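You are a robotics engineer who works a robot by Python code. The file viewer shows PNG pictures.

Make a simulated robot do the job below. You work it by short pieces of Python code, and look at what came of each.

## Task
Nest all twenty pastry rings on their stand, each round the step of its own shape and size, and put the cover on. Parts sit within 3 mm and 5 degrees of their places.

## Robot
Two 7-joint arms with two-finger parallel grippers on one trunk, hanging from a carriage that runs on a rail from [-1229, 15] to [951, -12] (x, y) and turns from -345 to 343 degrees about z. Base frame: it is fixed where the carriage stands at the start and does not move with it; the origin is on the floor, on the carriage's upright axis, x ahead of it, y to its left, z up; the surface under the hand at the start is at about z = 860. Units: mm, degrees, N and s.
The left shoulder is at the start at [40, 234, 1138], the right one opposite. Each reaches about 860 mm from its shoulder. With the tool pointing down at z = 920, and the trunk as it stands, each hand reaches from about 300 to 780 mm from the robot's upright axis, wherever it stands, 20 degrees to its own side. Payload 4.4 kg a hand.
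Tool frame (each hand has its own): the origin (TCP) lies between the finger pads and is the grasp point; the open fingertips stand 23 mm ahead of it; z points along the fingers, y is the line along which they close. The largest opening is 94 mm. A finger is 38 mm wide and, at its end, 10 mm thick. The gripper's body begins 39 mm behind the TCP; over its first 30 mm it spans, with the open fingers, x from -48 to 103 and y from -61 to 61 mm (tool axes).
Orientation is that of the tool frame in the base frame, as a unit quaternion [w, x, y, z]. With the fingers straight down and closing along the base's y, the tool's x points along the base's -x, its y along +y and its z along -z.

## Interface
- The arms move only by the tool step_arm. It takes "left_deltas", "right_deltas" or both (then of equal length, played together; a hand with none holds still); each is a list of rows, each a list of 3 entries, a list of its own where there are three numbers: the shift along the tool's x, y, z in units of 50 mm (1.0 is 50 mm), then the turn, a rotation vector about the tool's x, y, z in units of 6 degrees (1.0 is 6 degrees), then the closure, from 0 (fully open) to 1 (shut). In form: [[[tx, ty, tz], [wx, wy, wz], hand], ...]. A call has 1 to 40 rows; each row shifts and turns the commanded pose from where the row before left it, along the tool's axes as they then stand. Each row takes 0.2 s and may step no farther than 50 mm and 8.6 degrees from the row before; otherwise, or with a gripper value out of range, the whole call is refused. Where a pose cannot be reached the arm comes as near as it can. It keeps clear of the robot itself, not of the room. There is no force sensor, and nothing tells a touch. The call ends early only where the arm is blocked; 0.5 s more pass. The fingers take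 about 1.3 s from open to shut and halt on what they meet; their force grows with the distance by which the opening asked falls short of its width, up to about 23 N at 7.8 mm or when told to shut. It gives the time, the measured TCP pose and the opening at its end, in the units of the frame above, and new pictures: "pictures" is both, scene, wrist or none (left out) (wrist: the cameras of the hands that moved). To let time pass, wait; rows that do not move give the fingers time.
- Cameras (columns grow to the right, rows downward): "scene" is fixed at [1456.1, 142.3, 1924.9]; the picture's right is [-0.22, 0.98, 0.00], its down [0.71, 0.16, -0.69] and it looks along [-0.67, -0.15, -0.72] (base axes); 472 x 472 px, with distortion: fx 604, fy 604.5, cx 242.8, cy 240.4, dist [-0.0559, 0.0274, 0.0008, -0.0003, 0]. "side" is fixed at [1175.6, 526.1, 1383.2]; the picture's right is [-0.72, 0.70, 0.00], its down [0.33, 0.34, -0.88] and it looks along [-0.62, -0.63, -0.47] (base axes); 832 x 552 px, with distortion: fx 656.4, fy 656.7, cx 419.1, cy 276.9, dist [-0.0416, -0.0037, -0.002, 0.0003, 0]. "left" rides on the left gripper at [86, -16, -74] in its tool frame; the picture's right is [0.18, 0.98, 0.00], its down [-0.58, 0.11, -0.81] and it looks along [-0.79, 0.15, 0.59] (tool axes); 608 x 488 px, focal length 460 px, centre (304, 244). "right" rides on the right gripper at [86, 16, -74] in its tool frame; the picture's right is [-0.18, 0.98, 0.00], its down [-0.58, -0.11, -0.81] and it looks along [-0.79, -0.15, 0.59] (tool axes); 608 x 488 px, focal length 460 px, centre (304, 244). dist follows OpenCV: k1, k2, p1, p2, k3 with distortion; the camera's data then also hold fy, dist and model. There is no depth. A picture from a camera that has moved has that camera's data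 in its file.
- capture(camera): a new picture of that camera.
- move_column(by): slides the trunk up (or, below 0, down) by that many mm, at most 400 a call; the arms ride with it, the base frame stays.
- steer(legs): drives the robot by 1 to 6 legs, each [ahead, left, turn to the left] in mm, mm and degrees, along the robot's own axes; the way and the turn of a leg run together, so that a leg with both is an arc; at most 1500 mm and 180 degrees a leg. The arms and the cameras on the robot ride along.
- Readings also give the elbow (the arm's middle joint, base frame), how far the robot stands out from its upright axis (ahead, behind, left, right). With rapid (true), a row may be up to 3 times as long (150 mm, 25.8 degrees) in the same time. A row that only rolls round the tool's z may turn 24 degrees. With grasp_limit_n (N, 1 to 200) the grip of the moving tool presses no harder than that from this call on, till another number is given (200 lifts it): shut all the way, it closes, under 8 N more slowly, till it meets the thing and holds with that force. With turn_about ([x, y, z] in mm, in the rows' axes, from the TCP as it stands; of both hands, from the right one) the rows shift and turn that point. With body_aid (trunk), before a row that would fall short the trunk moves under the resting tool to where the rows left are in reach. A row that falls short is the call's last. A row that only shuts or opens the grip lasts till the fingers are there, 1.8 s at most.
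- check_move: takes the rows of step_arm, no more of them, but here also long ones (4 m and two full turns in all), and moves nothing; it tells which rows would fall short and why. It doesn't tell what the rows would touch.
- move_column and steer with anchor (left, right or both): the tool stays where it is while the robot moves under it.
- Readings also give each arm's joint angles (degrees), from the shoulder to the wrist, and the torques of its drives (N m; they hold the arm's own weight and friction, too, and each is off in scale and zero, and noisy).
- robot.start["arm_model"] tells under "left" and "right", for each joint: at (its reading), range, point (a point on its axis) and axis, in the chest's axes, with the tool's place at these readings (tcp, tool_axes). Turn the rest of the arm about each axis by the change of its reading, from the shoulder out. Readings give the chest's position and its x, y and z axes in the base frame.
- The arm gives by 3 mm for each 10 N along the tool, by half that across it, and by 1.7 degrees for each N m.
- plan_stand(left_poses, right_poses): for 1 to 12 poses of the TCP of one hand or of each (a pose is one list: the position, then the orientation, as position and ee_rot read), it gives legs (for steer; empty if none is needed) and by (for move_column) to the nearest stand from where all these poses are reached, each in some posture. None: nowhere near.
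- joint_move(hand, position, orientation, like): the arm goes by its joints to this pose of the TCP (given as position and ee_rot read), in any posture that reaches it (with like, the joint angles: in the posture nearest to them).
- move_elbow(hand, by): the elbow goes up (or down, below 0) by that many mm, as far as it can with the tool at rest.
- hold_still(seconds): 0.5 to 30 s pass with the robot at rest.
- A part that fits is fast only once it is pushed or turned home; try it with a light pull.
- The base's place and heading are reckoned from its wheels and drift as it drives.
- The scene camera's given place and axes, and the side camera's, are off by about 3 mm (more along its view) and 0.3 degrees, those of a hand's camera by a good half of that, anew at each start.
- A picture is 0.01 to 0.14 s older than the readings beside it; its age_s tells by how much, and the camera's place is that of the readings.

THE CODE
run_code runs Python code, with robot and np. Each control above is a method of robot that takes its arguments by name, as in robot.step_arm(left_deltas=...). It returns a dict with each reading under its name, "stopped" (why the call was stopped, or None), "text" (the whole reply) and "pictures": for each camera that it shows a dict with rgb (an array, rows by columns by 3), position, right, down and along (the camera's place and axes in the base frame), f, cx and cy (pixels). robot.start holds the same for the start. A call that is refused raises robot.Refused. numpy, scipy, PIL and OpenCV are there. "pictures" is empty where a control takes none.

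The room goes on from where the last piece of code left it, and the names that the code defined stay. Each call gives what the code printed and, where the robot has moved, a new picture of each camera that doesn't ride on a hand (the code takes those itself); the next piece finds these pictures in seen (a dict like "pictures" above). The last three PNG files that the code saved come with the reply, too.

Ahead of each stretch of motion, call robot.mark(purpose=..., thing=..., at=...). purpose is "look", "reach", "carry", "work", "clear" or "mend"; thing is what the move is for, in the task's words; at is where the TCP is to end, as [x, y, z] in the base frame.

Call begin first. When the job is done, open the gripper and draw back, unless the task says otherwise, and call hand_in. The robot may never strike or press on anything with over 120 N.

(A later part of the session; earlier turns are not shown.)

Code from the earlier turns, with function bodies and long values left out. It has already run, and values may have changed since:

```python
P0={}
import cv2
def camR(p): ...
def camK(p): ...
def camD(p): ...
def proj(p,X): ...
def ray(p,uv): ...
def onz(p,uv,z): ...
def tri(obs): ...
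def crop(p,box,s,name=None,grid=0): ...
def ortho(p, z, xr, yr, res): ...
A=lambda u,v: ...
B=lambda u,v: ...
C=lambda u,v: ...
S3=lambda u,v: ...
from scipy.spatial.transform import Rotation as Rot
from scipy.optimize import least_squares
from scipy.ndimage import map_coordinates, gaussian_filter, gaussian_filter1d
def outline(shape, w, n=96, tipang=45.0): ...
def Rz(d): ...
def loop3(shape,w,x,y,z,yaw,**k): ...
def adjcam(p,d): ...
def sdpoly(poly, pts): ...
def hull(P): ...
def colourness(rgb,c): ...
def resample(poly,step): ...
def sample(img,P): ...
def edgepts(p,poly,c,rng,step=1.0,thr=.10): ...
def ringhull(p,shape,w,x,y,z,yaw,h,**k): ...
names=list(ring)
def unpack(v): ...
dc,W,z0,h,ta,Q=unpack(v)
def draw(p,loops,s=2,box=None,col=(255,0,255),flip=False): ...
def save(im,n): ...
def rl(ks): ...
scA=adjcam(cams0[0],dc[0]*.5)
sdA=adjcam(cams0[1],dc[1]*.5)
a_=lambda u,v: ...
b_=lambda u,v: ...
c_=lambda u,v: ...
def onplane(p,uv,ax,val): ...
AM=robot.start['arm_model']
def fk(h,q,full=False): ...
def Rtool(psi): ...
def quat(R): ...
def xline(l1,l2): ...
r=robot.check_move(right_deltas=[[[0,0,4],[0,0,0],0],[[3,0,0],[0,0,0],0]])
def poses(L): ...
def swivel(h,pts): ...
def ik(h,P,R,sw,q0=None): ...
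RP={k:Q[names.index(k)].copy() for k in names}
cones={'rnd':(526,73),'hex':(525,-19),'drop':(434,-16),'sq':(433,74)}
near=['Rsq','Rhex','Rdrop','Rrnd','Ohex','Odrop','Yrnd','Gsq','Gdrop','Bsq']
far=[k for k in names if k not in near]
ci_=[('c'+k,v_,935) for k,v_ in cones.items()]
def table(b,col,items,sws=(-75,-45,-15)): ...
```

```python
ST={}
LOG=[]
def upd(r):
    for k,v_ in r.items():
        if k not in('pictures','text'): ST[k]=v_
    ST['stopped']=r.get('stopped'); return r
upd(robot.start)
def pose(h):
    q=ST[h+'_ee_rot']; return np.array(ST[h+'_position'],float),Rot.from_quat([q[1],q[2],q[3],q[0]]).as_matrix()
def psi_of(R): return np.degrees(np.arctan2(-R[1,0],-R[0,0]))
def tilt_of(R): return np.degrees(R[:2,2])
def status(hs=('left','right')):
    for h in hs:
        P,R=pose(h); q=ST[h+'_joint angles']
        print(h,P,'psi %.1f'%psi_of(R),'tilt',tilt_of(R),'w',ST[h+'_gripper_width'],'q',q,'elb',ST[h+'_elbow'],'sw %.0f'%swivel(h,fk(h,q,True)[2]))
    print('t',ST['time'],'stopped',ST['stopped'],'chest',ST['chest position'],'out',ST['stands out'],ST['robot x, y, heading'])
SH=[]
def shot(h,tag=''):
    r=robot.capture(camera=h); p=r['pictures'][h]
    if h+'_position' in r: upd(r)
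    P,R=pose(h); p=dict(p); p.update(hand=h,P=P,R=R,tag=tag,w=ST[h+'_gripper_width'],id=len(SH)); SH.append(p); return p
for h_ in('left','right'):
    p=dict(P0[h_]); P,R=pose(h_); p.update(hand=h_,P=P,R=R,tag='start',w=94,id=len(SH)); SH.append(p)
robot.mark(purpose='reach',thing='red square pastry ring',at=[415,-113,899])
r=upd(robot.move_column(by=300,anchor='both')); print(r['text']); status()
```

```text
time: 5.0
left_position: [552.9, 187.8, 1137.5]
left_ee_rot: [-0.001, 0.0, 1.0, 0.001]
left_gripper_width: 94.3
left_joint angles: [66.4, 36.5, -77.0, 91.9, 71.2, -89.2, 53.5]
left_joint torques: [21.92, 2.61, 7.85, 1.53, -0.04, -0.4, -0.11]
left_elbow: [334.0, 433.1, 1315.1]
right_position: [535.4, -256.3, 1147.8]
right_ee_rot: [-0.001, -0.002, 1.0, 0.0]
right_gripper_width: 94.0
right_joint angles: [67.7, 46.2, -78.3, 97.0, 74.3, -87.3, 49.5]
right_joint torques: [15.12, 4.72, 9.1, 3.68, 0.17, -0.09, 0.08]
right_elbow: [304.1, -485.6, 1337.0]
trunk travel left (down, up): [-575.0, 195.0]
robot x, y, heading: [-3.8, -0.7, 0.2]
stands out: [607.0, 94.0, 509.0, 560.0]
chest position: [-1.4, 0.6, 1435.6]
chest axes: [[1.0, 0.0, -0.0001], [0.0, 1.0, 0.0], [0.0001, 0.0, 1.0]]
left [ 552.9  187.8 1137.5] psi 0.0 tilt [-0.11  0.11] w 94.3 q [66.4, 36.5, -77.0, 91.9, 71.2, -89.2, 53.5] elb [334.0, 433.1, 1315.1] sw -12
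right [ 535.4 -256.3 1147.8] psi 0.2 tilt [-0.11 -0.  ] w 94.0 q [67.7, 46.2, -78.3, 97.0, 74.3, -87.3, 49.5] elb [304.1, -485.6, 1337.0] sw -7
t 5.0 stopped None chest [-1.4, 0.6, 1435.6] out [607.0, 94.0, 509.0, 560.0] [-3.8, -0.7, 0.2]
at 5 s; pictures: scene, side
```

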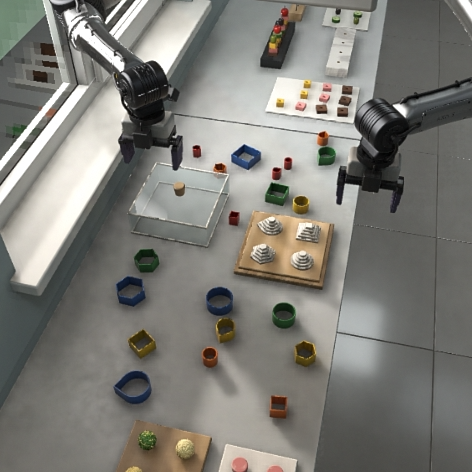

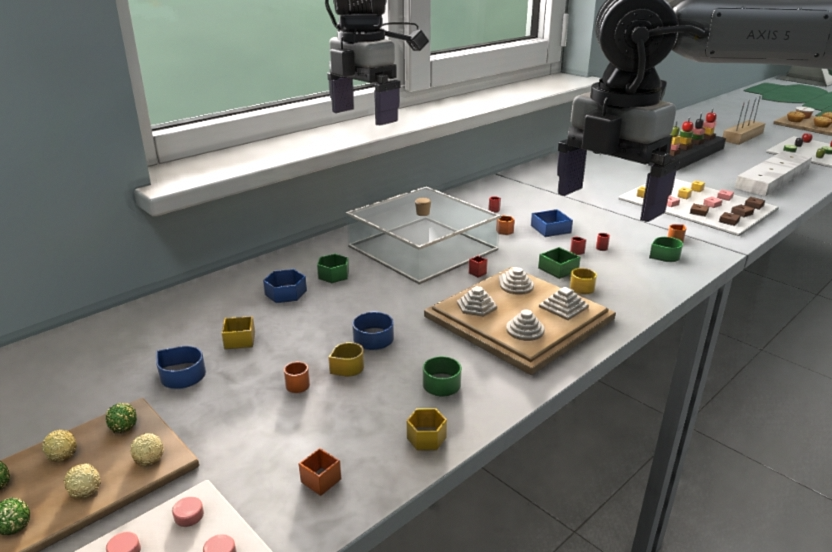

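```python
PSI={'left':0.,'right':0.}
def unwrap(h):
    s=psi_of(pose(h)[1]); return s+360*round((PSI[h]-s)/360)
WMAX=94.3
GW={'left':94.3,'right':94.3}
def plan(h,wps,vmax=45.,wmax=8.2,acc=16.,start=None):
    # wps: dict(p,psi,w,v,r): v = speed limit (mm/row) on the way to this point, r = corner radius, w = opening there
    P,R=pose(h); s0=unwrap(h)
    if start is not None: P,s0=np.array(start[0],float),start[1]
    N=[np.r_[P,s0,GW[h]]]; V=[]; Rr=[]
    for w in wps:
        N.append(np.r_[w['p'],w.get('psi',N[-1][3]),w.get('w',N[-1][4])]); V.append(w.get('v',vmax)); Rr.append(w.get('r',0))
    N=np.array(N,float); k=vmax/wmax
    L=[max(np.linalg.norm(N[i+1,:3]-N[i,:3]),1e-6) for i in range(len(V))]
    D=[N[0]];DV=[V[0]]
    def line(a,b,v):
        n=int(max(np.linalg.norm(b[:3]-a[:3]),abs(b[3]-a[3])*k)/.5)+1
        for t in np.arange(1,n+1)/n: D.append(a+(b-a)*t); DV.append(v)
    cur=N[0]
    for i in range(len(V)):
        if i<len(V)-1 and Rr[i]>0:
            a=N[i+1]+(N[i]-N[i+1])*min(Rr[i]/L[i],.5 if i>0 and Rr[i-1]>0 else .9); b=N[i+1]+(N[i+2]-N[i+1])*min(Rr[i]/L[i+1],.5 if Rr[i+1]>0 else .9)
            line(cur,a,V[i])
            for t in np.arange(1,201)/200: D.append((1-t)**2*a+2*t*(1-t)*N[i+1]+t*t*b); DV.append(min(max(V[i],V[i+1]),max(Rr[i],12)))
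            cur=b
        else: line(cur,N[i+1],V[i]); cur=N[i+1]
    D=np.array(D); dD=np.diff(D,axis=0); dl=np.linalg.norm(dD[:,:3],axis=1); ds=np.maximum(dl,np.abs(dD[:,3])*k)+1e-9
    vl=np.minimum(vmax,np.array(DV[1:])*ds/(dl+1e-9))
    v=np.r_[3.,vl]; v[-1]=min(v[-1],2.)
    for i in range(1,len(v)): v[i]=min(v[i],np.sqrt(v[i-1]**2+2*acc*ds[i-1]))
    for i in range(len(v)-2,-1,-1): v[i]=min(v[i],np.sqrt(v[i+1]**2+2*acc*ds[i]))
    T=np.r_[0,np.cumsum(ds/((v[1:]+v[:-1])/2))]; n=max(1,int(np.ceil(T[-1])))
    ts=np.arange(1,n+1)*T[-1]/n
    return np.stack([np.interp(ts,T,D[:,j]) for j in range(5)],1)
def rows_of(h,tr,start=None,level=True):
    P,R=pose(h); 
    if start is not None: P,R=np.array(start[0],float),Rtool(start[1])
    rows=[]; E=np.eye(3) if level else Rtool(psi_of(R)).T@R
    for t in tr:
        Rn=Rtool(t[3])@E
        rows.append([(R.T@(t[:3]-P)/50).tolist(),(np.degrees(Rot.from_matrix(R.T@Rn).as_rotvec())/6).tolist(),float(np.clip(1-t[4]/WMAX,0,1))])
        P,R=t[:3],Rn
    return rows
def go(h,wps,check=True,level=True,tail=None,verbose=True,**kw):
    pk={k:kw.pop(k) for k in('vmax','wmax','acc') if k in kw}
    tr=plan(h,wps,**pk); rows=rows_of(h,tr,level=level)
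    if tail is not None: rows.append([[0,0,0],[0,0,0],float(np.clip(1-tail/WMAX,0,1))])
    if check:
        c=robot.check_move(**{h+'_deltas':rows[:40]})['text']
        if 'every row is in reach' not in c: print('CHECK:',c); raise RuntimeError(c)
    for i in range(0,len(rows),40):
        r=upd(robot.step_arm(**{h+'_deltas':rows[i:i+40]},**kw))
        if r['stopped']: break
    PSI[h]=tr[-1,3]; GW[h]=tr[-1,4] if tail is None else tail
    LOG.append((h,tr[-1].copy(),pose(h)))
    if verbose:
        P,R=pose(h); q=ST[h+'_joint angles']
        print(f'{h} {len(rows)} rows ->',P,'err',P-tr[-1,:3],'psi %.1f'%unwrap(h),'tilt',tilt_of(R),'w',ST[h+'_gripper_width'],'elb',ST[h+'_elbow'],'q',np.round(q).astype(int),'chest',ST['chest position'][2])
    if r['stopped']: print(r['text']); raise RuntimeError('stopped '+str(r['stopped']))
    return r
robot.mark(purpose='reach',thing='red square pastry ring',at=[415,-113,899])
r=go('left',[dict(p=[470,125,1010],psi=-90)]); print(r['text'])
p=shot('left','stand1'); save(draw(p,[],2,flip=True),'a.png')
```

```text
left 14 rows -> [ 471.5  125.9 1009.3] err [ 1.5  0.9 -0.7] psi -90.0 tilt [0.24 0.08] w 94.3 elb [331.2, 403.6, 1274.7] q [ 61  32 -94  96  62 -74 -21] chest 1438.6
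time: 8.2
left_position: [471.5, 125.9, 1009.3]
left_ee_rot: [0.001, 0.707, 0.707, 0.002]
left_gripper_width: 94.3
left_joint angles: [61.1, 31.5, -94.2, 95.7, 62.5, -74.2, -20.9]
left_joint torques: [18.83, 1.18, 7.03, 1.49, -0.2, -0.27, -0.11]
left_elbow: [331.2, 403.6, 1274.7]
right_position: [537.3, -256.4, 1148.1]
right_ee_rot: [-0.001, -0.002, 1.0, 0.0]
right_gripper_width: 94.0
right_joint angles: [67.6, 46.1, -78.4, 96.9, 74.2, -87.1, 49.5]
right_joint torques: [14.39, 4.93, 8.46, 3.28, 0.11, -0.03, 0.05]
right_elbow: [302.7, -482.7, 1336.4]
left joints allow a turn about the tool's z of: [160.0, -250.0]
trunk travel left (down, up): [-575.0, 195.0]
robot x, y, heading: [-3.8, -0.7, 0.2]
stands out: [590.0, 94.0, 473.0, 559.0]
chest position: [0.2, 0.3, 1438.6]
chest axes: [[1.0, 0.0, 0.0], [0.0, 1.0, 0.0], [0.0, 0.0, 1.0]]
at 8 s; pictures: scene, side, a.png
```

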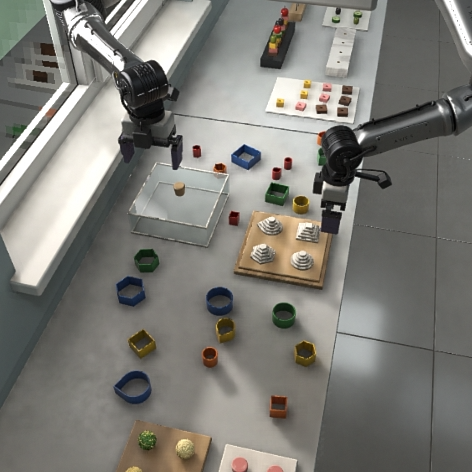

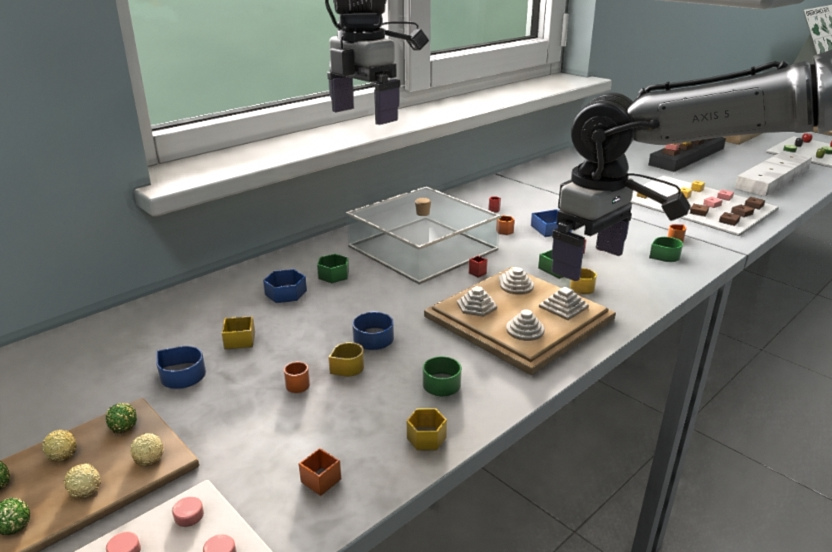

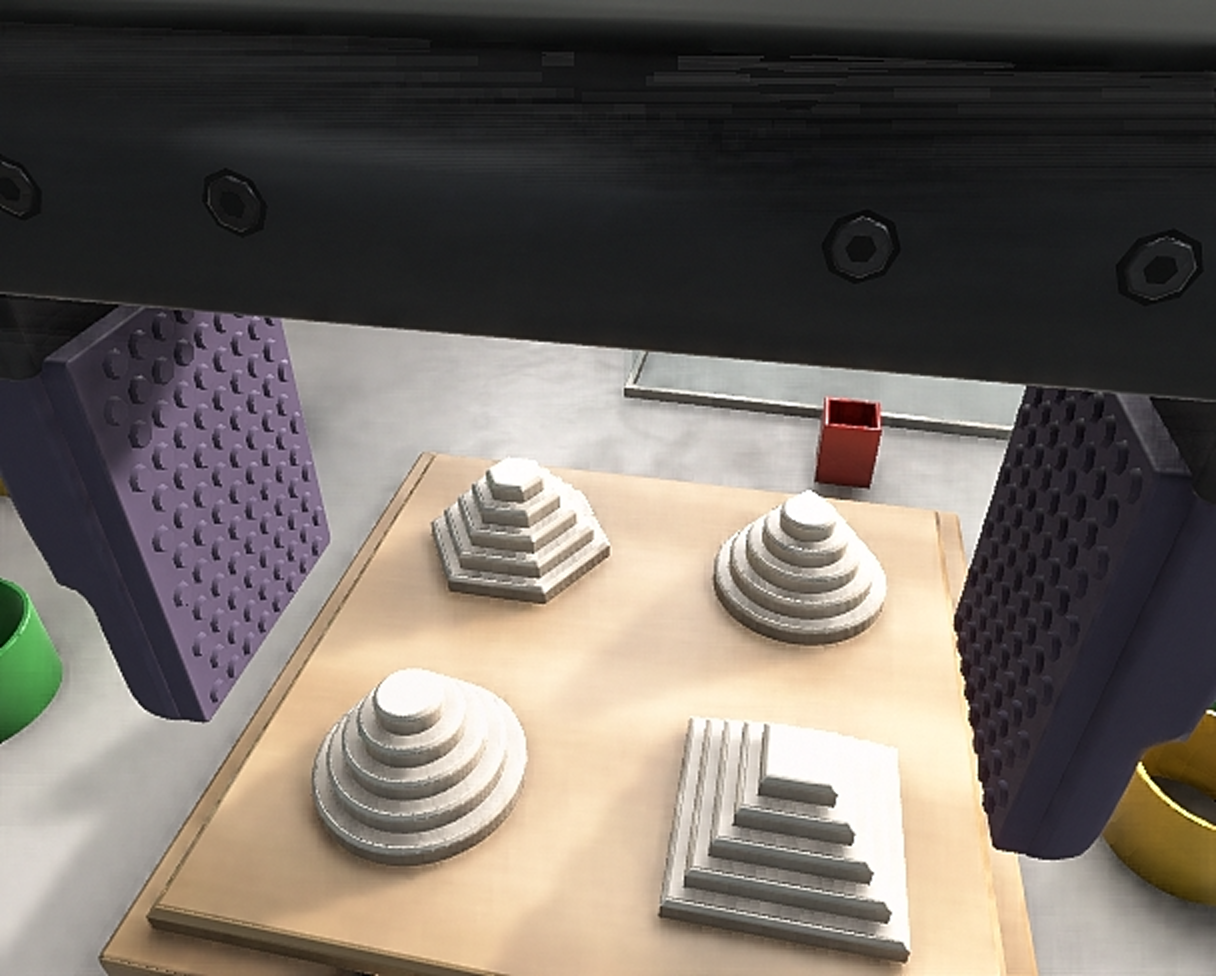

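```python
p1=SH[-1]
save(draw(p1,[],8,(145,0,290,140),flip=True),'a.png')
save(draw(p1,[],8,(335,45,460,165),flip=True),'b.png')
save(draw(p1,[],5,(150,150,410,300),flip=True),'c.png')
Rc=camR(p1); print(p1['R'].T@(p1['position']-p1['P']), Rc@p1['R'])
for s_ in SH[:2]: print(s_['R'].T@(s_['position']-s_['P']), (camR(s_)@s_['R']).ravel().round(4).tolist())
print((Rc@p1['R']).ravel().round(4).tolist())
```

```text
[ 85.4  -15.89 -74.05] [[ 0.18  0.98  0.  ]
 [-0.58  0.11 -0.81]
 [-0.79  0.15  0.59]]
[ 84.3  -16.15 -73.63] [0.1826, 0.9832, 0.0026, -0.582, 0.1102, -0.8057, -0.7925, 0.1456, 0.5923]
[ 88.29  16.25 -75.52] [-0.1863, 0.9825, 0.0002, -0.5801, -0.1098, -0.8071, -0.793, -0.1504, 0.5904]
[0.1831, 0.9831, 0.0015, -0.5812, 0.1095, -0.8064, -0.7929, 0.1468, 0.5914]
at 8 s; pictures: a.png, b.png, c.png
```

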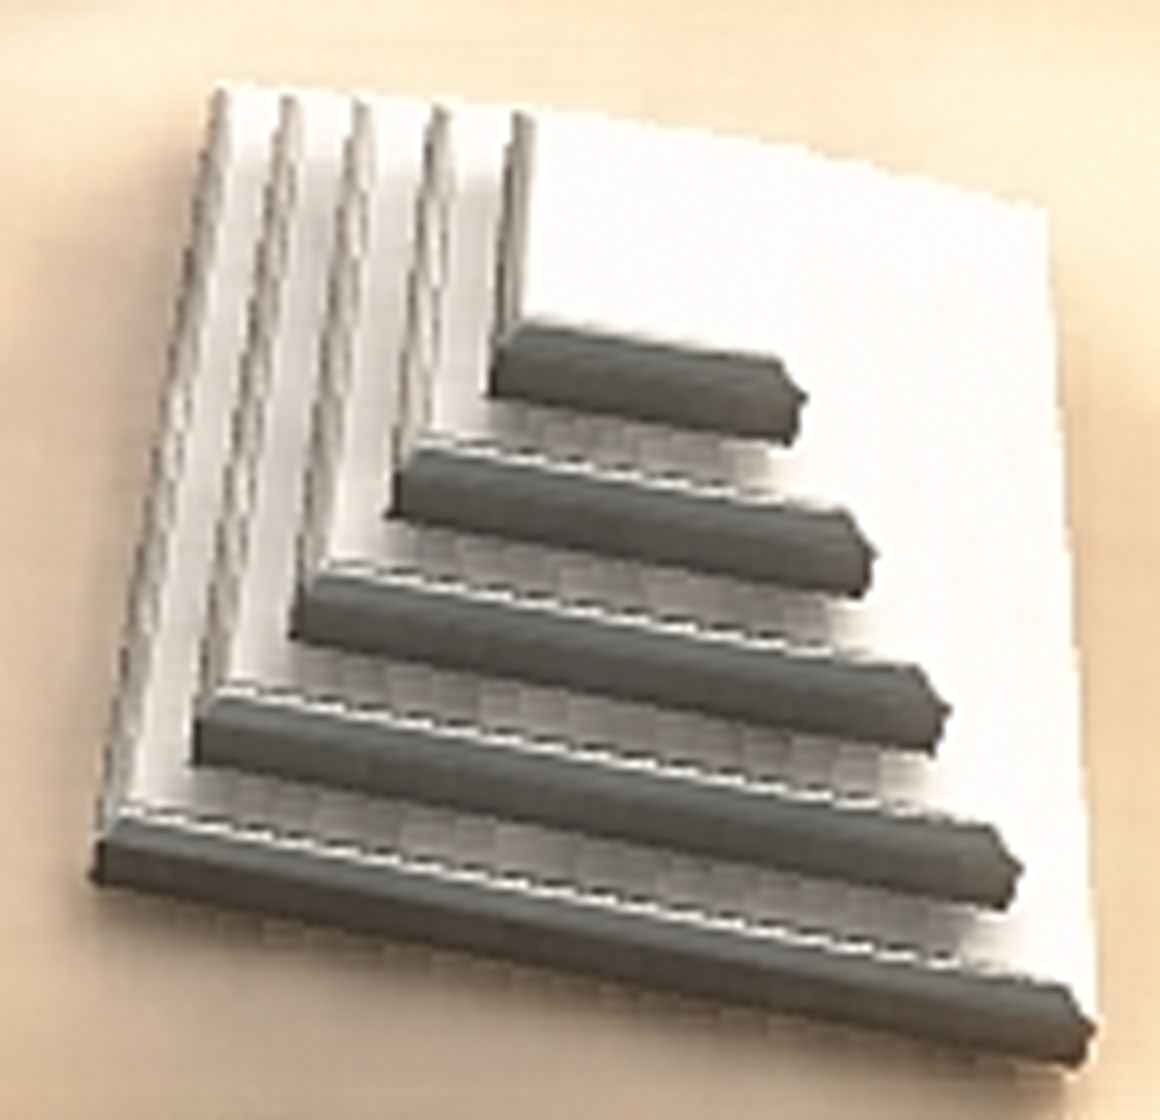

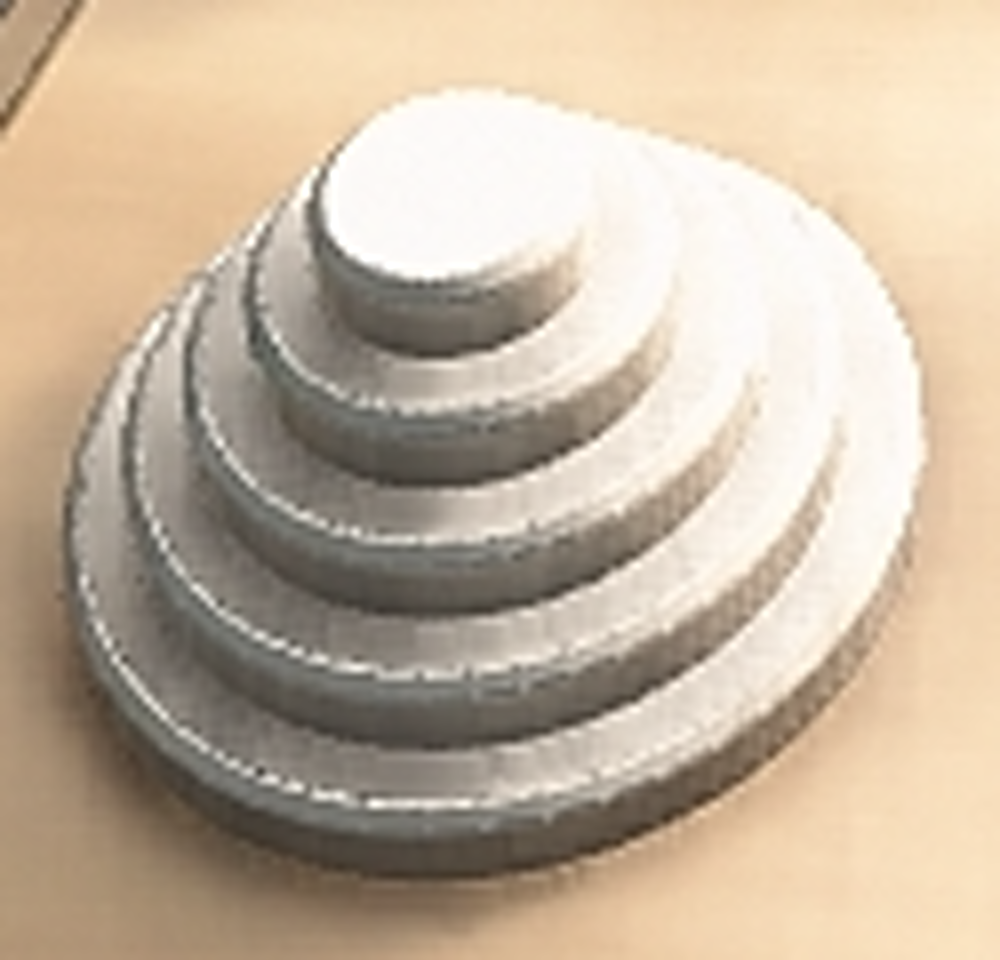

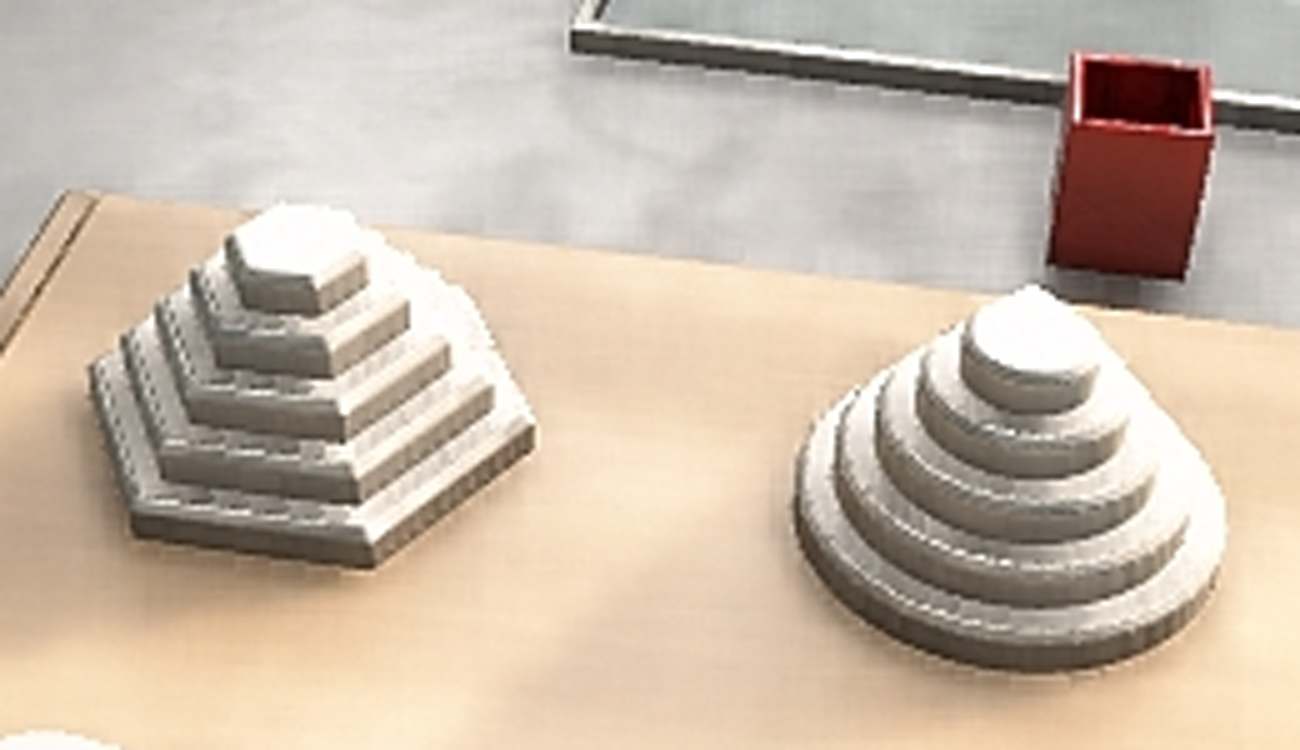

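```python
def fl(box,s): return lambda U,V:(box[2]-.5-(U+.5)/s,box[3]-.5-(V+.5)/s)
fa=fl((145,0,290,140),8); fc=fl((150,150,410,300),5); ff=fl((0,0,608,488),2)
SG={'rnd':(1,1),'hex':(1,-1),'drop':(-1,-1),'sq':(-1,1)}; SY={'rnd':0,'hex':30,'drop':-90,'sq':0}
def model_pts(v):
    cx,cy,z,yaw,d,w0,dw,hs,ch,cw,pl=v; out=[]
    c=np.array([-d,d,0.])
    for k in range(5):
        r=(w0-k*dw)/2
        out+=[c+[r,r,k*hs],c+[-r,r,k*hs],c+[-r,r,(k+1)*hs-ch],c+[-r+cw,r-cw,(k+1)*hs]]
    c=np.array([d,-d,0.])
    for k in range(5):
        r=(w0-k*dw)/2; t=r*np.tan(np.pi/6); out+=[c+[t,r,k*hs],c+[-t,r,k*hs]]
    out+=[np.array([pl,pl,0]),np.array([pl,-pl,0]),np.array([-pl,-pl,0])]
    return np.array(out)@Rz(yaw).T+[cx,cy,z]
uv=[]
for a1,a2,a3,a4 in zip([(90,882),(192,765),(290,640),(388,518),(488,395)],[(1083,1068),(1008,912),(935,755),(865,602),(795,447)],[(1098,1028),(1025,868),(952,710),(880,553),(808,397)],[(1062,985),(997,826),(922,665),(850,510),(778,355)]): uv+=[fa(*a1),fa(*a2),fa(*a3),fa(*a4)]
for a1,a2 in zip([(132,540),(162,478),(192,420),(218,365),(246,307)],[(372,570),(358,504),(343,442),(330,378),(317,315)]): uv+=[fc(*a1),fc(*a2)]
uv+=[ff(150,906),ff(434,454),ff(937,511)]; uv=np.array(uv)
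s=least_squares(lambda v:np.r_[(proj(p1,model_pts(v))-uv).ravel(),(v[6]-9.33)*30,(v[2]-881)*.1],[479,28,881,0,45.5,53,9.3,6,1.5,1,94])
print(s.x,np.std(s.fun)); print(s.fun.round(1))
```

```text
[483.17  26.71 881.86  -0.88  46.89  53.99   9.33   6.14   1.35   1.54  94.33] 0.359348738222112
[-0.3 -0.2  0.5 -0.7  0.2 -0.1 -0.9  0.3  0.2  0.2  0.2 -0.4  0.3 -0.1  0.1  0.4  0.1 -0.2 -0.  -0.4  0.3  0.1 -0.2  0.1 -0.1 -0.2  0.1 -0.1  0.3  0.2 -0.3
  0.4 -0.1 -0.2  0.2 -0.1  0.2  0.3 -0.4  0.5 -0.6  0.7  0.3  0.1 -0.1 -0.3  0.2 -0.4  0.5 -0.5 -0.1 -0.1  0.2 -0.  -0.  -0.3  0.4 -0.1  0.  -0.3 -0.4 -0.2
 -0.7  1.1  0.   0.9  0.   0.1]
at 8 s; pictures: none, as the robot has not moved
```

```python
DIM=dict(d=46.9,w0=54.0,dw=9.33,hs=6.1,ch=1.4,cw=1.5,pl=94.3,bs=103.5,ph=7.,bh=12.,rw=58.3,rh=26.3,wall=1.6,dropy=0.)
def ol(shape,w,n=96):
    o=outline(shape,w,n); m=(o+np.roll(o,-1,0))/2; t=np.roll(o,-1,0)-o; t/=np.linalg.norm(t,axis=1)[:,None]
    nn=np.c_[t[:,1],-t[:,0]]
    if shape in('rnd','drop'): # keep arc samples on the true circle
        r=np.linalg.norm(m,axis=1); arc=r<w/2; m[arc]*=(w/2/r[arc])[:,None]
    return m,t,nn
OL={s:ol(s,2.) for s in SG}
HP={}
for s_ in SG:
    m,t,nn=ol(s_,2.,48); _,i=np.unique(nn.round(4)+0.,axis=0,return_index=True); HP[s_]=nn[i]
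def interval(C,X,shape,w,z0,z1):
    # local frame; returns t-range of segment C->X inside prism
    D=X-C; n=np.r_[np.c_[HP[shape],np.zeros(len(HP[shape]))],[[0,0,1],[0,0,-1]]]; b=np.r_[np.full(len(HP[shape]),w/2),z1,-z0]
    den=D@n.T; num=b-n@C
    with np.errstate(divide='ignore',invalid='ignore'): t=num/den
    lo=np.where(den<0,t,-1e9).max(1); hi=np.where(den>0,t,1e9).min(1)
    return lo,hi
def blocked(C,X,occ,eps=.25):
    out=np.zeros(len(X),bool); L=np.linalg.norm(X-C,axis=1)
    for (R,T,shape,w,z0,z1,wi) in occ:
        c=R.T@(C-T); x=(X-T)@R
        lo,hi=interval(c,x,shape,w,z0,z1); hi=np.minimum(hi,1-eps/L); hit=hi>lo
        if wi:
            l2,h2=interval(c,x,shape,wi,z0-1,z1+1); hit&=~((l2<=lo)&(h2>=hi))
        out|=hit
    return out
def fingermask(p,grow=3):
    m=np.zeros(p['rgb'].shape[:2],np.uint8)
    if 'hand' not in p: return m
    q=toolcam(p['hand']); w=p['w']+(1 if p['w']<90 else 0)
    for sg in(1,-1):
        for (z0,z1,t) in((-39,2,15),(2,23,10.5)):
            B_=np.array([[x,sg*(w/2+y),z] for x in(-19,19) for y in(0,t) for z in(z0,z1)])
            cv2.fillConvexPoly(m,np.round(hull(proj(q,B_))).astype(np.int32),1)
    ed=[[-5,280],[613,338]] if p['hand']=='left' else [[-5,324],[613,262]]
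    cv2.fillConvexPoly(m,np.array(ed+[[613,500],[-5,500]],np.int32),2)
    return cv2.dilate(m,np.ones((2*grow+1,2*grow+1),np.uint8))
NOM={}
for h_,sg in(('left',-1),('right',1)):
    Rm=np.array([[-sg*.1826,.9832,0],[-.5815,-sg*.108,-.8063],[-.7927,-sg*.1472,.5915]]); U,_,Vt=np.linalg.svd(Rm); Rm=U@Vt
    NOM[h_]=dict(position=np.array([86.,sg*16,-74]),right=Rm[0],down=Rm[1],along=Rm[2],f=460.,cx=304.,cy=244.)
HE={'left':np.zeros(6),'right':np.zeros(6)}
def toolcam(h): return adjcam(NOM[h],HE[h])
def cone_frame(S,shape,D=None):
    D=D or DIM; R=Rz(S[3]); T=np.array(S[:3])+R@np.array([SG[shape][0]*D['d'],SG[shape][1]*D['d']+(D['dropy'] if shape=='drop' else 0),0]); return R@Rz(SY[shape]),T
def stand_occ(S,D=None):
    D=D or DIM; occ=[]
    for sh in SG:
        R,T=cone_frame(S,sh,D)
        for k in range(5):
            w=D['w0']-k*D['dw']; occ+=[(R,T,sh,w,k*D['hs'],(k+1)*D['hs']-D['ch'],0),(R,T,sh,w-2*D['cw'],k*D['hs'],(k+1)*D['hs'],0)]
    R=Rz(S[3]);T=np.array(S[:3]); occ+=[(R,T,'sq',2*D['pl'],-D['ph'],0,0),(R,T,'sq',2*D['bs'],-D['ph']-D['bh'],-D['ph'],0)]
    return occ
def z3(a,z=0): return np.c_[a,np.full(len(a),float(z))]
def stand_edges(S,D=None):
    # points, tangents, normals of the two faces, kind (0 foot of a riser, 1 silhouette only, 2 plate edge)
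    D=D or DIM; out=[]; up=np.array([0,0,1.])
    for sh in SG:
        R,T=cone_frame(S,sh,D); m,t,nn=OL[sh]
        for k in range(5):
            st=1 if k<3 else 2; r=(D['w0']-k*D['dw'])/2; mm,tt,N=m[::st],z3(t[::st])@R.T,z3(nn[::st])@R.T; Nc=(N*D['ch']+up*D['cw'])/np.hypot(D['ch'],D['cw']); U=np.tile(up,(len(N),1))
            out+=[(z3(mm*r,k*D['hs'])@R.T+T,tt,N,U,0),(z3(mm*r,(k+1)*D['hs']-D['ch'])@R.T+T,tt,N,Nc,1),(z3(mm*(r-D['cw']),(k+1)*D['hs'])@R.T+T,tt,Nc,U,1)]
    R=Rz(S[3]);T=np.array(S[:3]); m,t,nn=ol('sq',2.,200); tt,N=z3(t)@R.T,z3(nn)@R.T; U=np.tile(up,(len(N),1))
    out+=[(z3(m*D['pl'],0)@R.T+T,tt,N,U,2),(z3(m*D['pl'],-D['ph'])@R.T+T,tt,N,U,3),(z3(m*D['bs'],-D['ph'])@R.T+T,tt,N,U,2),(z3(m*D['bs'],-D['ph']-D['bh'])@R.T+T,tt,N,U,3)]
    return [np.concatenate([o[i] for o in out]) for i in range(4)]+[np.concatenate([np.full(len(o[0]),o[4]) for o in out])]
def search(p,X,Tn,rng,mask=None,minc=2.5):
    uv=proj(p,X); t=proj(p,X+Tn*.2)-uv; t/=np.linalg.norm(t,axis=1)[:,None]+1e-9; n=np.c_[t[:,1],-t[:,0]]
    H,W_=p['rgb'].shape[:2]; ok=(uv[:,0]>3)&(uv[:,0]<W_-4)&(uv[:,1]>3)&(uv[:,1]<H-4)&(((X-p['position'])@camR(p)[2])>10)
    if mask is not None: ok&=mask[np.clip(uv[:,1].round().astype(int),0,H-1),np.clip(uv[:,0].round().astype(int),0,W_-1)]==0
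    ts=np.arange(-rng-2,rng+2.01,.25); P=uv[:,None]+n[:,None]*ts[None,:,None]
    prof=(sample(p['rgb'],P)+sample(p['rgb'],P+t[:,None])+sample(p['rgb'],P-t[:,None]))/3
    g=np.linalg.norm(gaussian_filter1d(prof,2.5,axis=1,order=1),axis=-1)*4
    pk=np.zeros_like(g,bool); pk[:,1:-1]=(g[:,1:-1]>g[:,:-2])&(g[:,1:-1]>=g[:,2:]); pk[:,:8]=False; pk[:,-8:]=False
    sc_=np.where(pk,g*np.exp(-.5*(ts/rng)**2),0); j=sc_.argmax(1); I=np.arange(len(j)); ok&=sc_[I,j]>minc*2
    j=np.clip(j,1,len(ts)-2); y0,y1,y2=g[I,j-1],g[I,j],g[I,j+1]; off=ts[j]+.25*np.clip(.5*(y0-y2)/(y0-2*y1+y2-1e-9),-1,1)
    return ok,uv+n*off[:,None],n
def stand_obs(p,S,rng,occ=(),D=None,plate=True):
    X,Tn,N1,N2,kind=stand_edges(S,D); V=p['position']-X; V/=np.linalg.norm(V,axis=1)[:,None]; f1=(N1*V).sum(1); f2=(N2*V).sum(1)
    sel=np.where((kind==0)|(kind==3),f1>.2,np.where(kind==1,(f1<-.03)&(f2>.03),True))
    if not plate: sel&=kind<2
    idx=np.where(sel)[0]; idx=idx[~blocked(p['position'],X[idx]+(N1[idx]+N2[idx])*.3,stand_occ(S,D)+list(occ))]
    ok,tg,n=search(p,X[idx],Tn[idx],rng,fingermask(p))
    return idx[ok],tg[ok],n[ok],kind[idx[ok]]
def dots(p,sets,s=2,box=None,flip=True,loops=()):
    H,Wd=p['rgb'].shape[:2]; box=box or(0,0,Wd,H); im=draw(p,loops,s,box,col=(0,255,255))
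    for uv,col in sets:
        for q in (uv-[box[0],box[1]]+.5)*s-.5: cv2.circle(im,tuple(np.round(q*16).astype(int)),20,col,-1,cv2.LINE_AA,4)
    return im[::-1,::-1].copy() if flip else im
S=np.array([483.17,26.71,881.86,-.88]); keys=['d','w0','dw','hs','ch','cw','pl','bs','ph','bh','dropy']
v=np.r_[S,[DIM[k] for k in keys],0,0,0]; v0=v.copy()
for rng in(3,2,1.5,1.5):
    def un(v): return v[:4],{**DIM,**dict(zip(keys,v[4:-3]))},adjcam(p1,np.r_[0,0,0,v[-3:]])
    S,D,pp=un(v); idx,tg,n,kind=stand_obs(pp,S,rng,D=D); wt=np.where(kind>=2,.5,1)
    def f(v):
        S,D,pp=un(v); return np.r_[((proj(pp,stand_edges(S,D)[0][idx])-tg)*n).sum(1)*wt,(v[4:-3]-v0[4:-3])*.5,(v[2]-882)*3,v[-3:]*3]
    s=least_squares(f,v,loss='cauchy',f_scale=.4); v=s.x; print(len(idx),np.median(np.abs(s.fun)))
S,D,pp=un(v); print(S,{k:round(float(D[k]),2) for k in keys},v[-3:])
save(dots(pp,[(tg,(255,0,0)),(proj(pp,stand_edges(S,D)[0][idx]),(0,0,255))],3,(80,0,580,300)),'a.png')
im=pp['rgb'].copy(); m=fingermask(pp); im[m>0]=im[m>0]//2+[100,0,0]; save(im[::-1,::-1].copy(),'b.png')
```

```text
1169 0.14690368800897202
1168 0.12061355323175788
1151 0.10552988413752855
1153 0.10803409617397818
[483.09  27.07 882.    -0.77] {'d': 46.69, 'w0': 54.42, 'dw': 9.36, 'hs': 6.1, 'ch': 1.38, 'cw': 1.39, 'pl': 93.03, 'bs': 104.17, 'ph': 7.8, 'bh': 12.0, 'dropy': 2.01} [ 0.05  0.03 -0.  ]
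at 8 s; pictures: a.png, b.png
```

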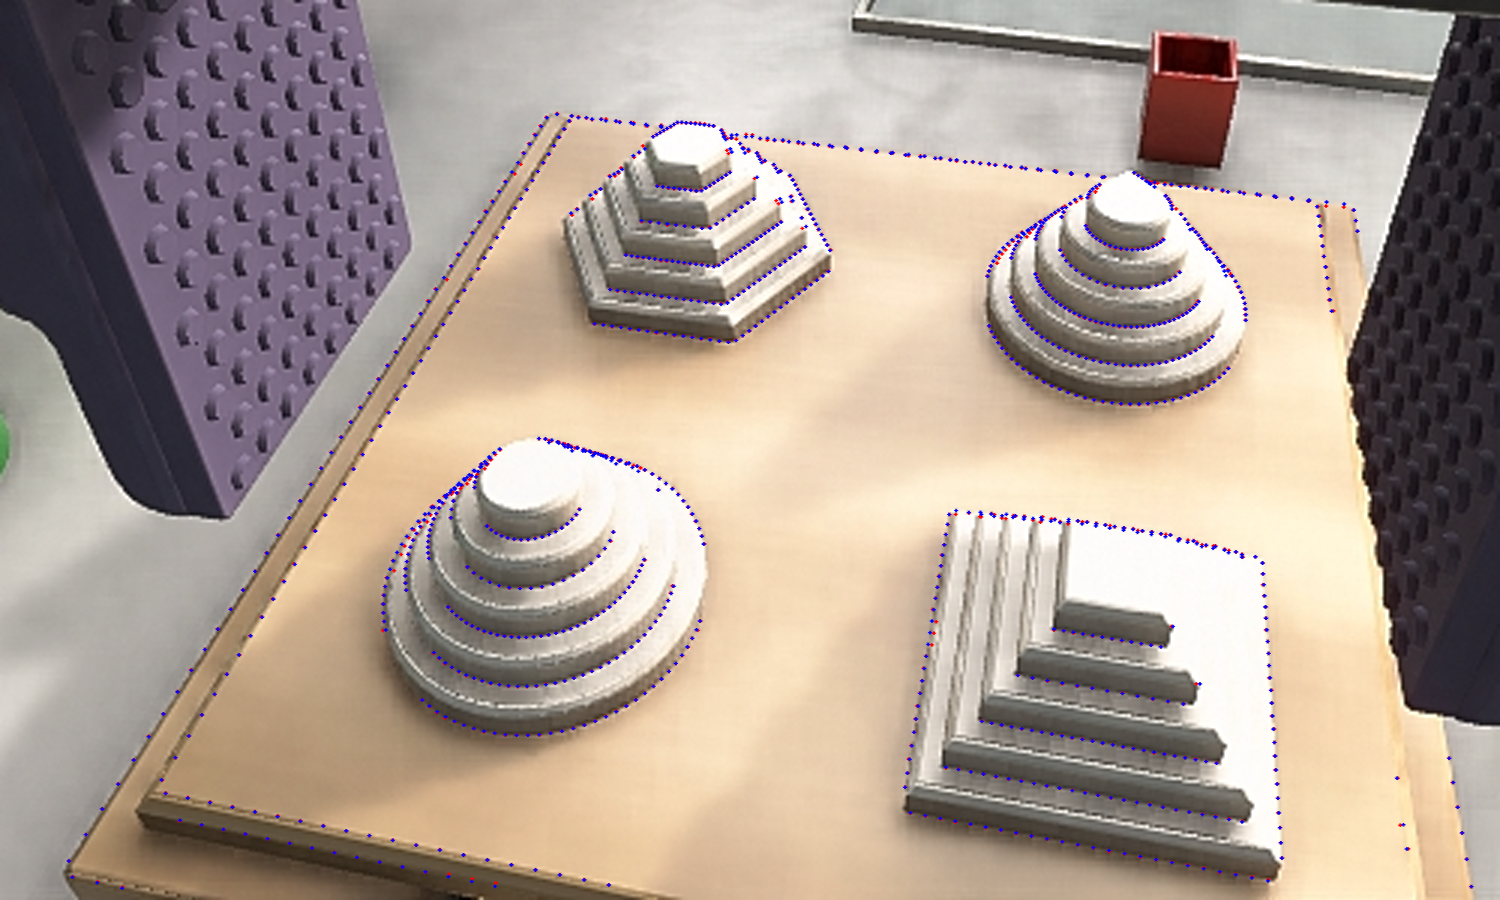

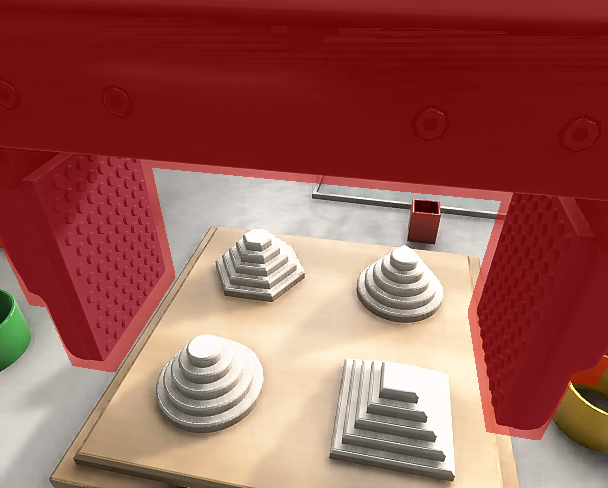

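```python
DIM.update({k:float(D[k]) for k in keys}); S1=S.copy()
idx,tg,n,kind=stand_obs(pp,S,1.5,plate=False)
X=stand_edges(S)[0][idx]; res=((proj(pp,X)-tg)*n).sum(1)
for sh in SG:
    R,T=cone_frame(S,sh); loc=(X-T)@R; near_=np.linalg.norm(loc[:,:2],axis=1)<42
    k=np.where(kind==0,np.round(loc[:,2]/DIM['hs']),np.ceil(loc[:,2]/DIM['hs']-.05)-1)
    def g(v,m): 
        Y=((X[m]-T)*[1+v[2]/27,1+v[2]/27,1])@Rz(v[3]).T+T+[v[0],v[1],0]; return np.r_[((proj(pp,Y)-tg[m])*n[m]).sum(1),v[3]*.1]
    print(sh,least_squares(lambda v:g(v,near_),np.zeros(4),loss='cauchy',f_scale=.3).x,[ (least_squares(lambda v:g(np.r_[v,0,0],near_&(k==kk)),np.zeros(2),loss='cauchy',f_scale=.3).x.round(2).tolist(),int((near_&(k==kk)).sum())) for kk in range(5)])
for s_,n_ in((p1,'a.png'),(SH[1],'b.png')):
    q=toolcam(s_['hand']); q['rgb']=s_['rgb']
    L=[np.array([[x,sg*s_['w']/2,z] for x,z in((-19,-30),(19,-30),(19,23),(-19,23))]) for sg in(1,-1)]
    save(draw(q,L,2.5,(0,20,608,360)),n_)
```

```text
rnd [-0.01  0.01  0.    0.01] [([0.01, 0.04], 70), ([0.03, 0.03], 63), ([-0.03, -0.01], 65), ([-0.03, -0.0], 33), ([-0.05, -0.02], 35)]
hex [ 0.01 -0.   -0.01  0.07] [([0.04, 0.01], 49), ([0.06, -0.0], 40), ([0.01, 0.0], 44), ([-0.02, 0.01], 25), ([-0.09, -0.08], 38)]
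drop [-0.01  0.05 -0.07  0.64] [([0.06, -0.0], 61), ([-0.04, -0.02], 59), ([-0.01, 0.02], 59), ([-0.07, 0.03], 31), ([-0.07, -0.02], 36)]
sq [ 0.04 -0.01  0.02  0.12] [([0.03, 0.03], 79), ([-0.16, -0.03], 34), ([80883.78, -1080.94], 36), ([0.5, -0.01], 25), ([0.21, 0.02], 25)]
at 8 s; pictures: a.png, b.png
```

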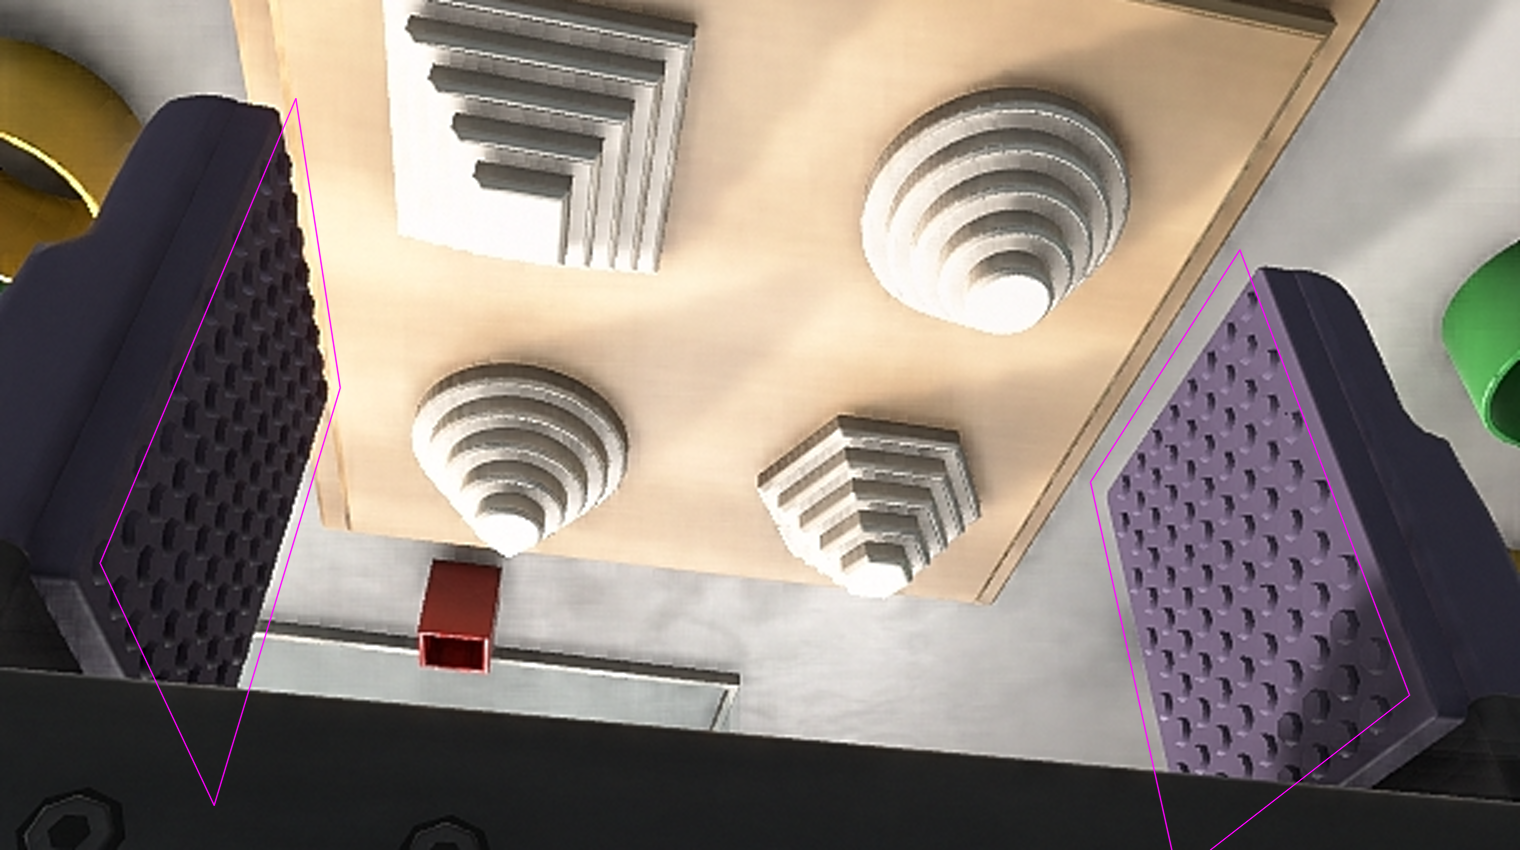

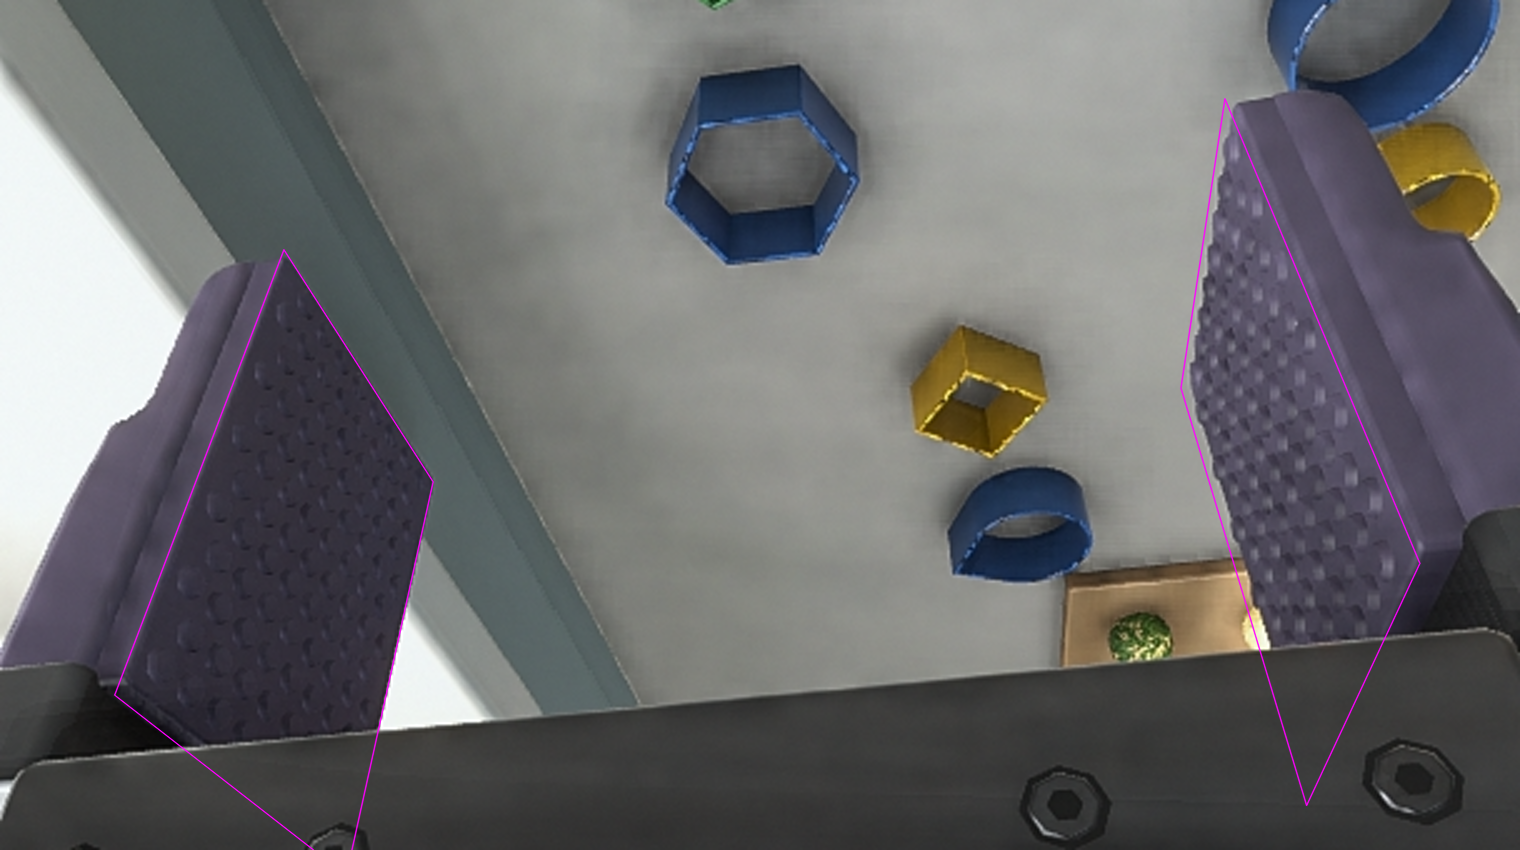

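```python
def tiles(items,s=10,half=16):
    ims=[]
    for p,(u,v) in items:
        u=int(np.clip(u,half,608-half)); v=int(v); im=crop(p,(u-half,v-half,u+half,v+half),s).astype(float)
        im=(np.clip(im/255,0,1)**.6*255).astype(np.uint8).copy()
        for k in range(-half,half):
            if (u+k)%5==0: x=int((k+half+.5)*s); cv2.line(im,(x,0),(x,8),(255,0,0),1); cv2.putText(im,str(u+k),(x-12,20),0,.4,(255,0,0),1)
            if (v+k)%5==0: y=int((k+half+.5)*s); cv2.line(im,(0,y),(8,y),(255,0,0),1); cv2.putText(im,str(v+k),(9,y+4),0,.4,(255,0,0),1)
        im[:,-1]=255; im[-1]=255; ims.append(im); print((u-half,v-half),end=' ')
    print()
    return np.vstack([np.hstack(ims[i:i+3]) for i in range(0,len(ims),3)])
L0,R0_=SH[0],SH[1]
save(tiles([(L0,x) for x in[(111,63),(131,177),(28,250),(503,127),(443,218),(574,305)]],12),'a.png')
save(tiles([(R0_,x) for x in[(113,123),(173,212),(50,292),(494,62),(476,170),(568,238)]],12),'b.png')
```

```text
(95, 47) (115, 161) (12, 234) (487, 111) (427, 202) (558, 289) 
(97, 107) (157, 196) (34, 276) (478, 46) (460, 154) (552, 222)
at 8 s; pictures: a.png, b.png
```

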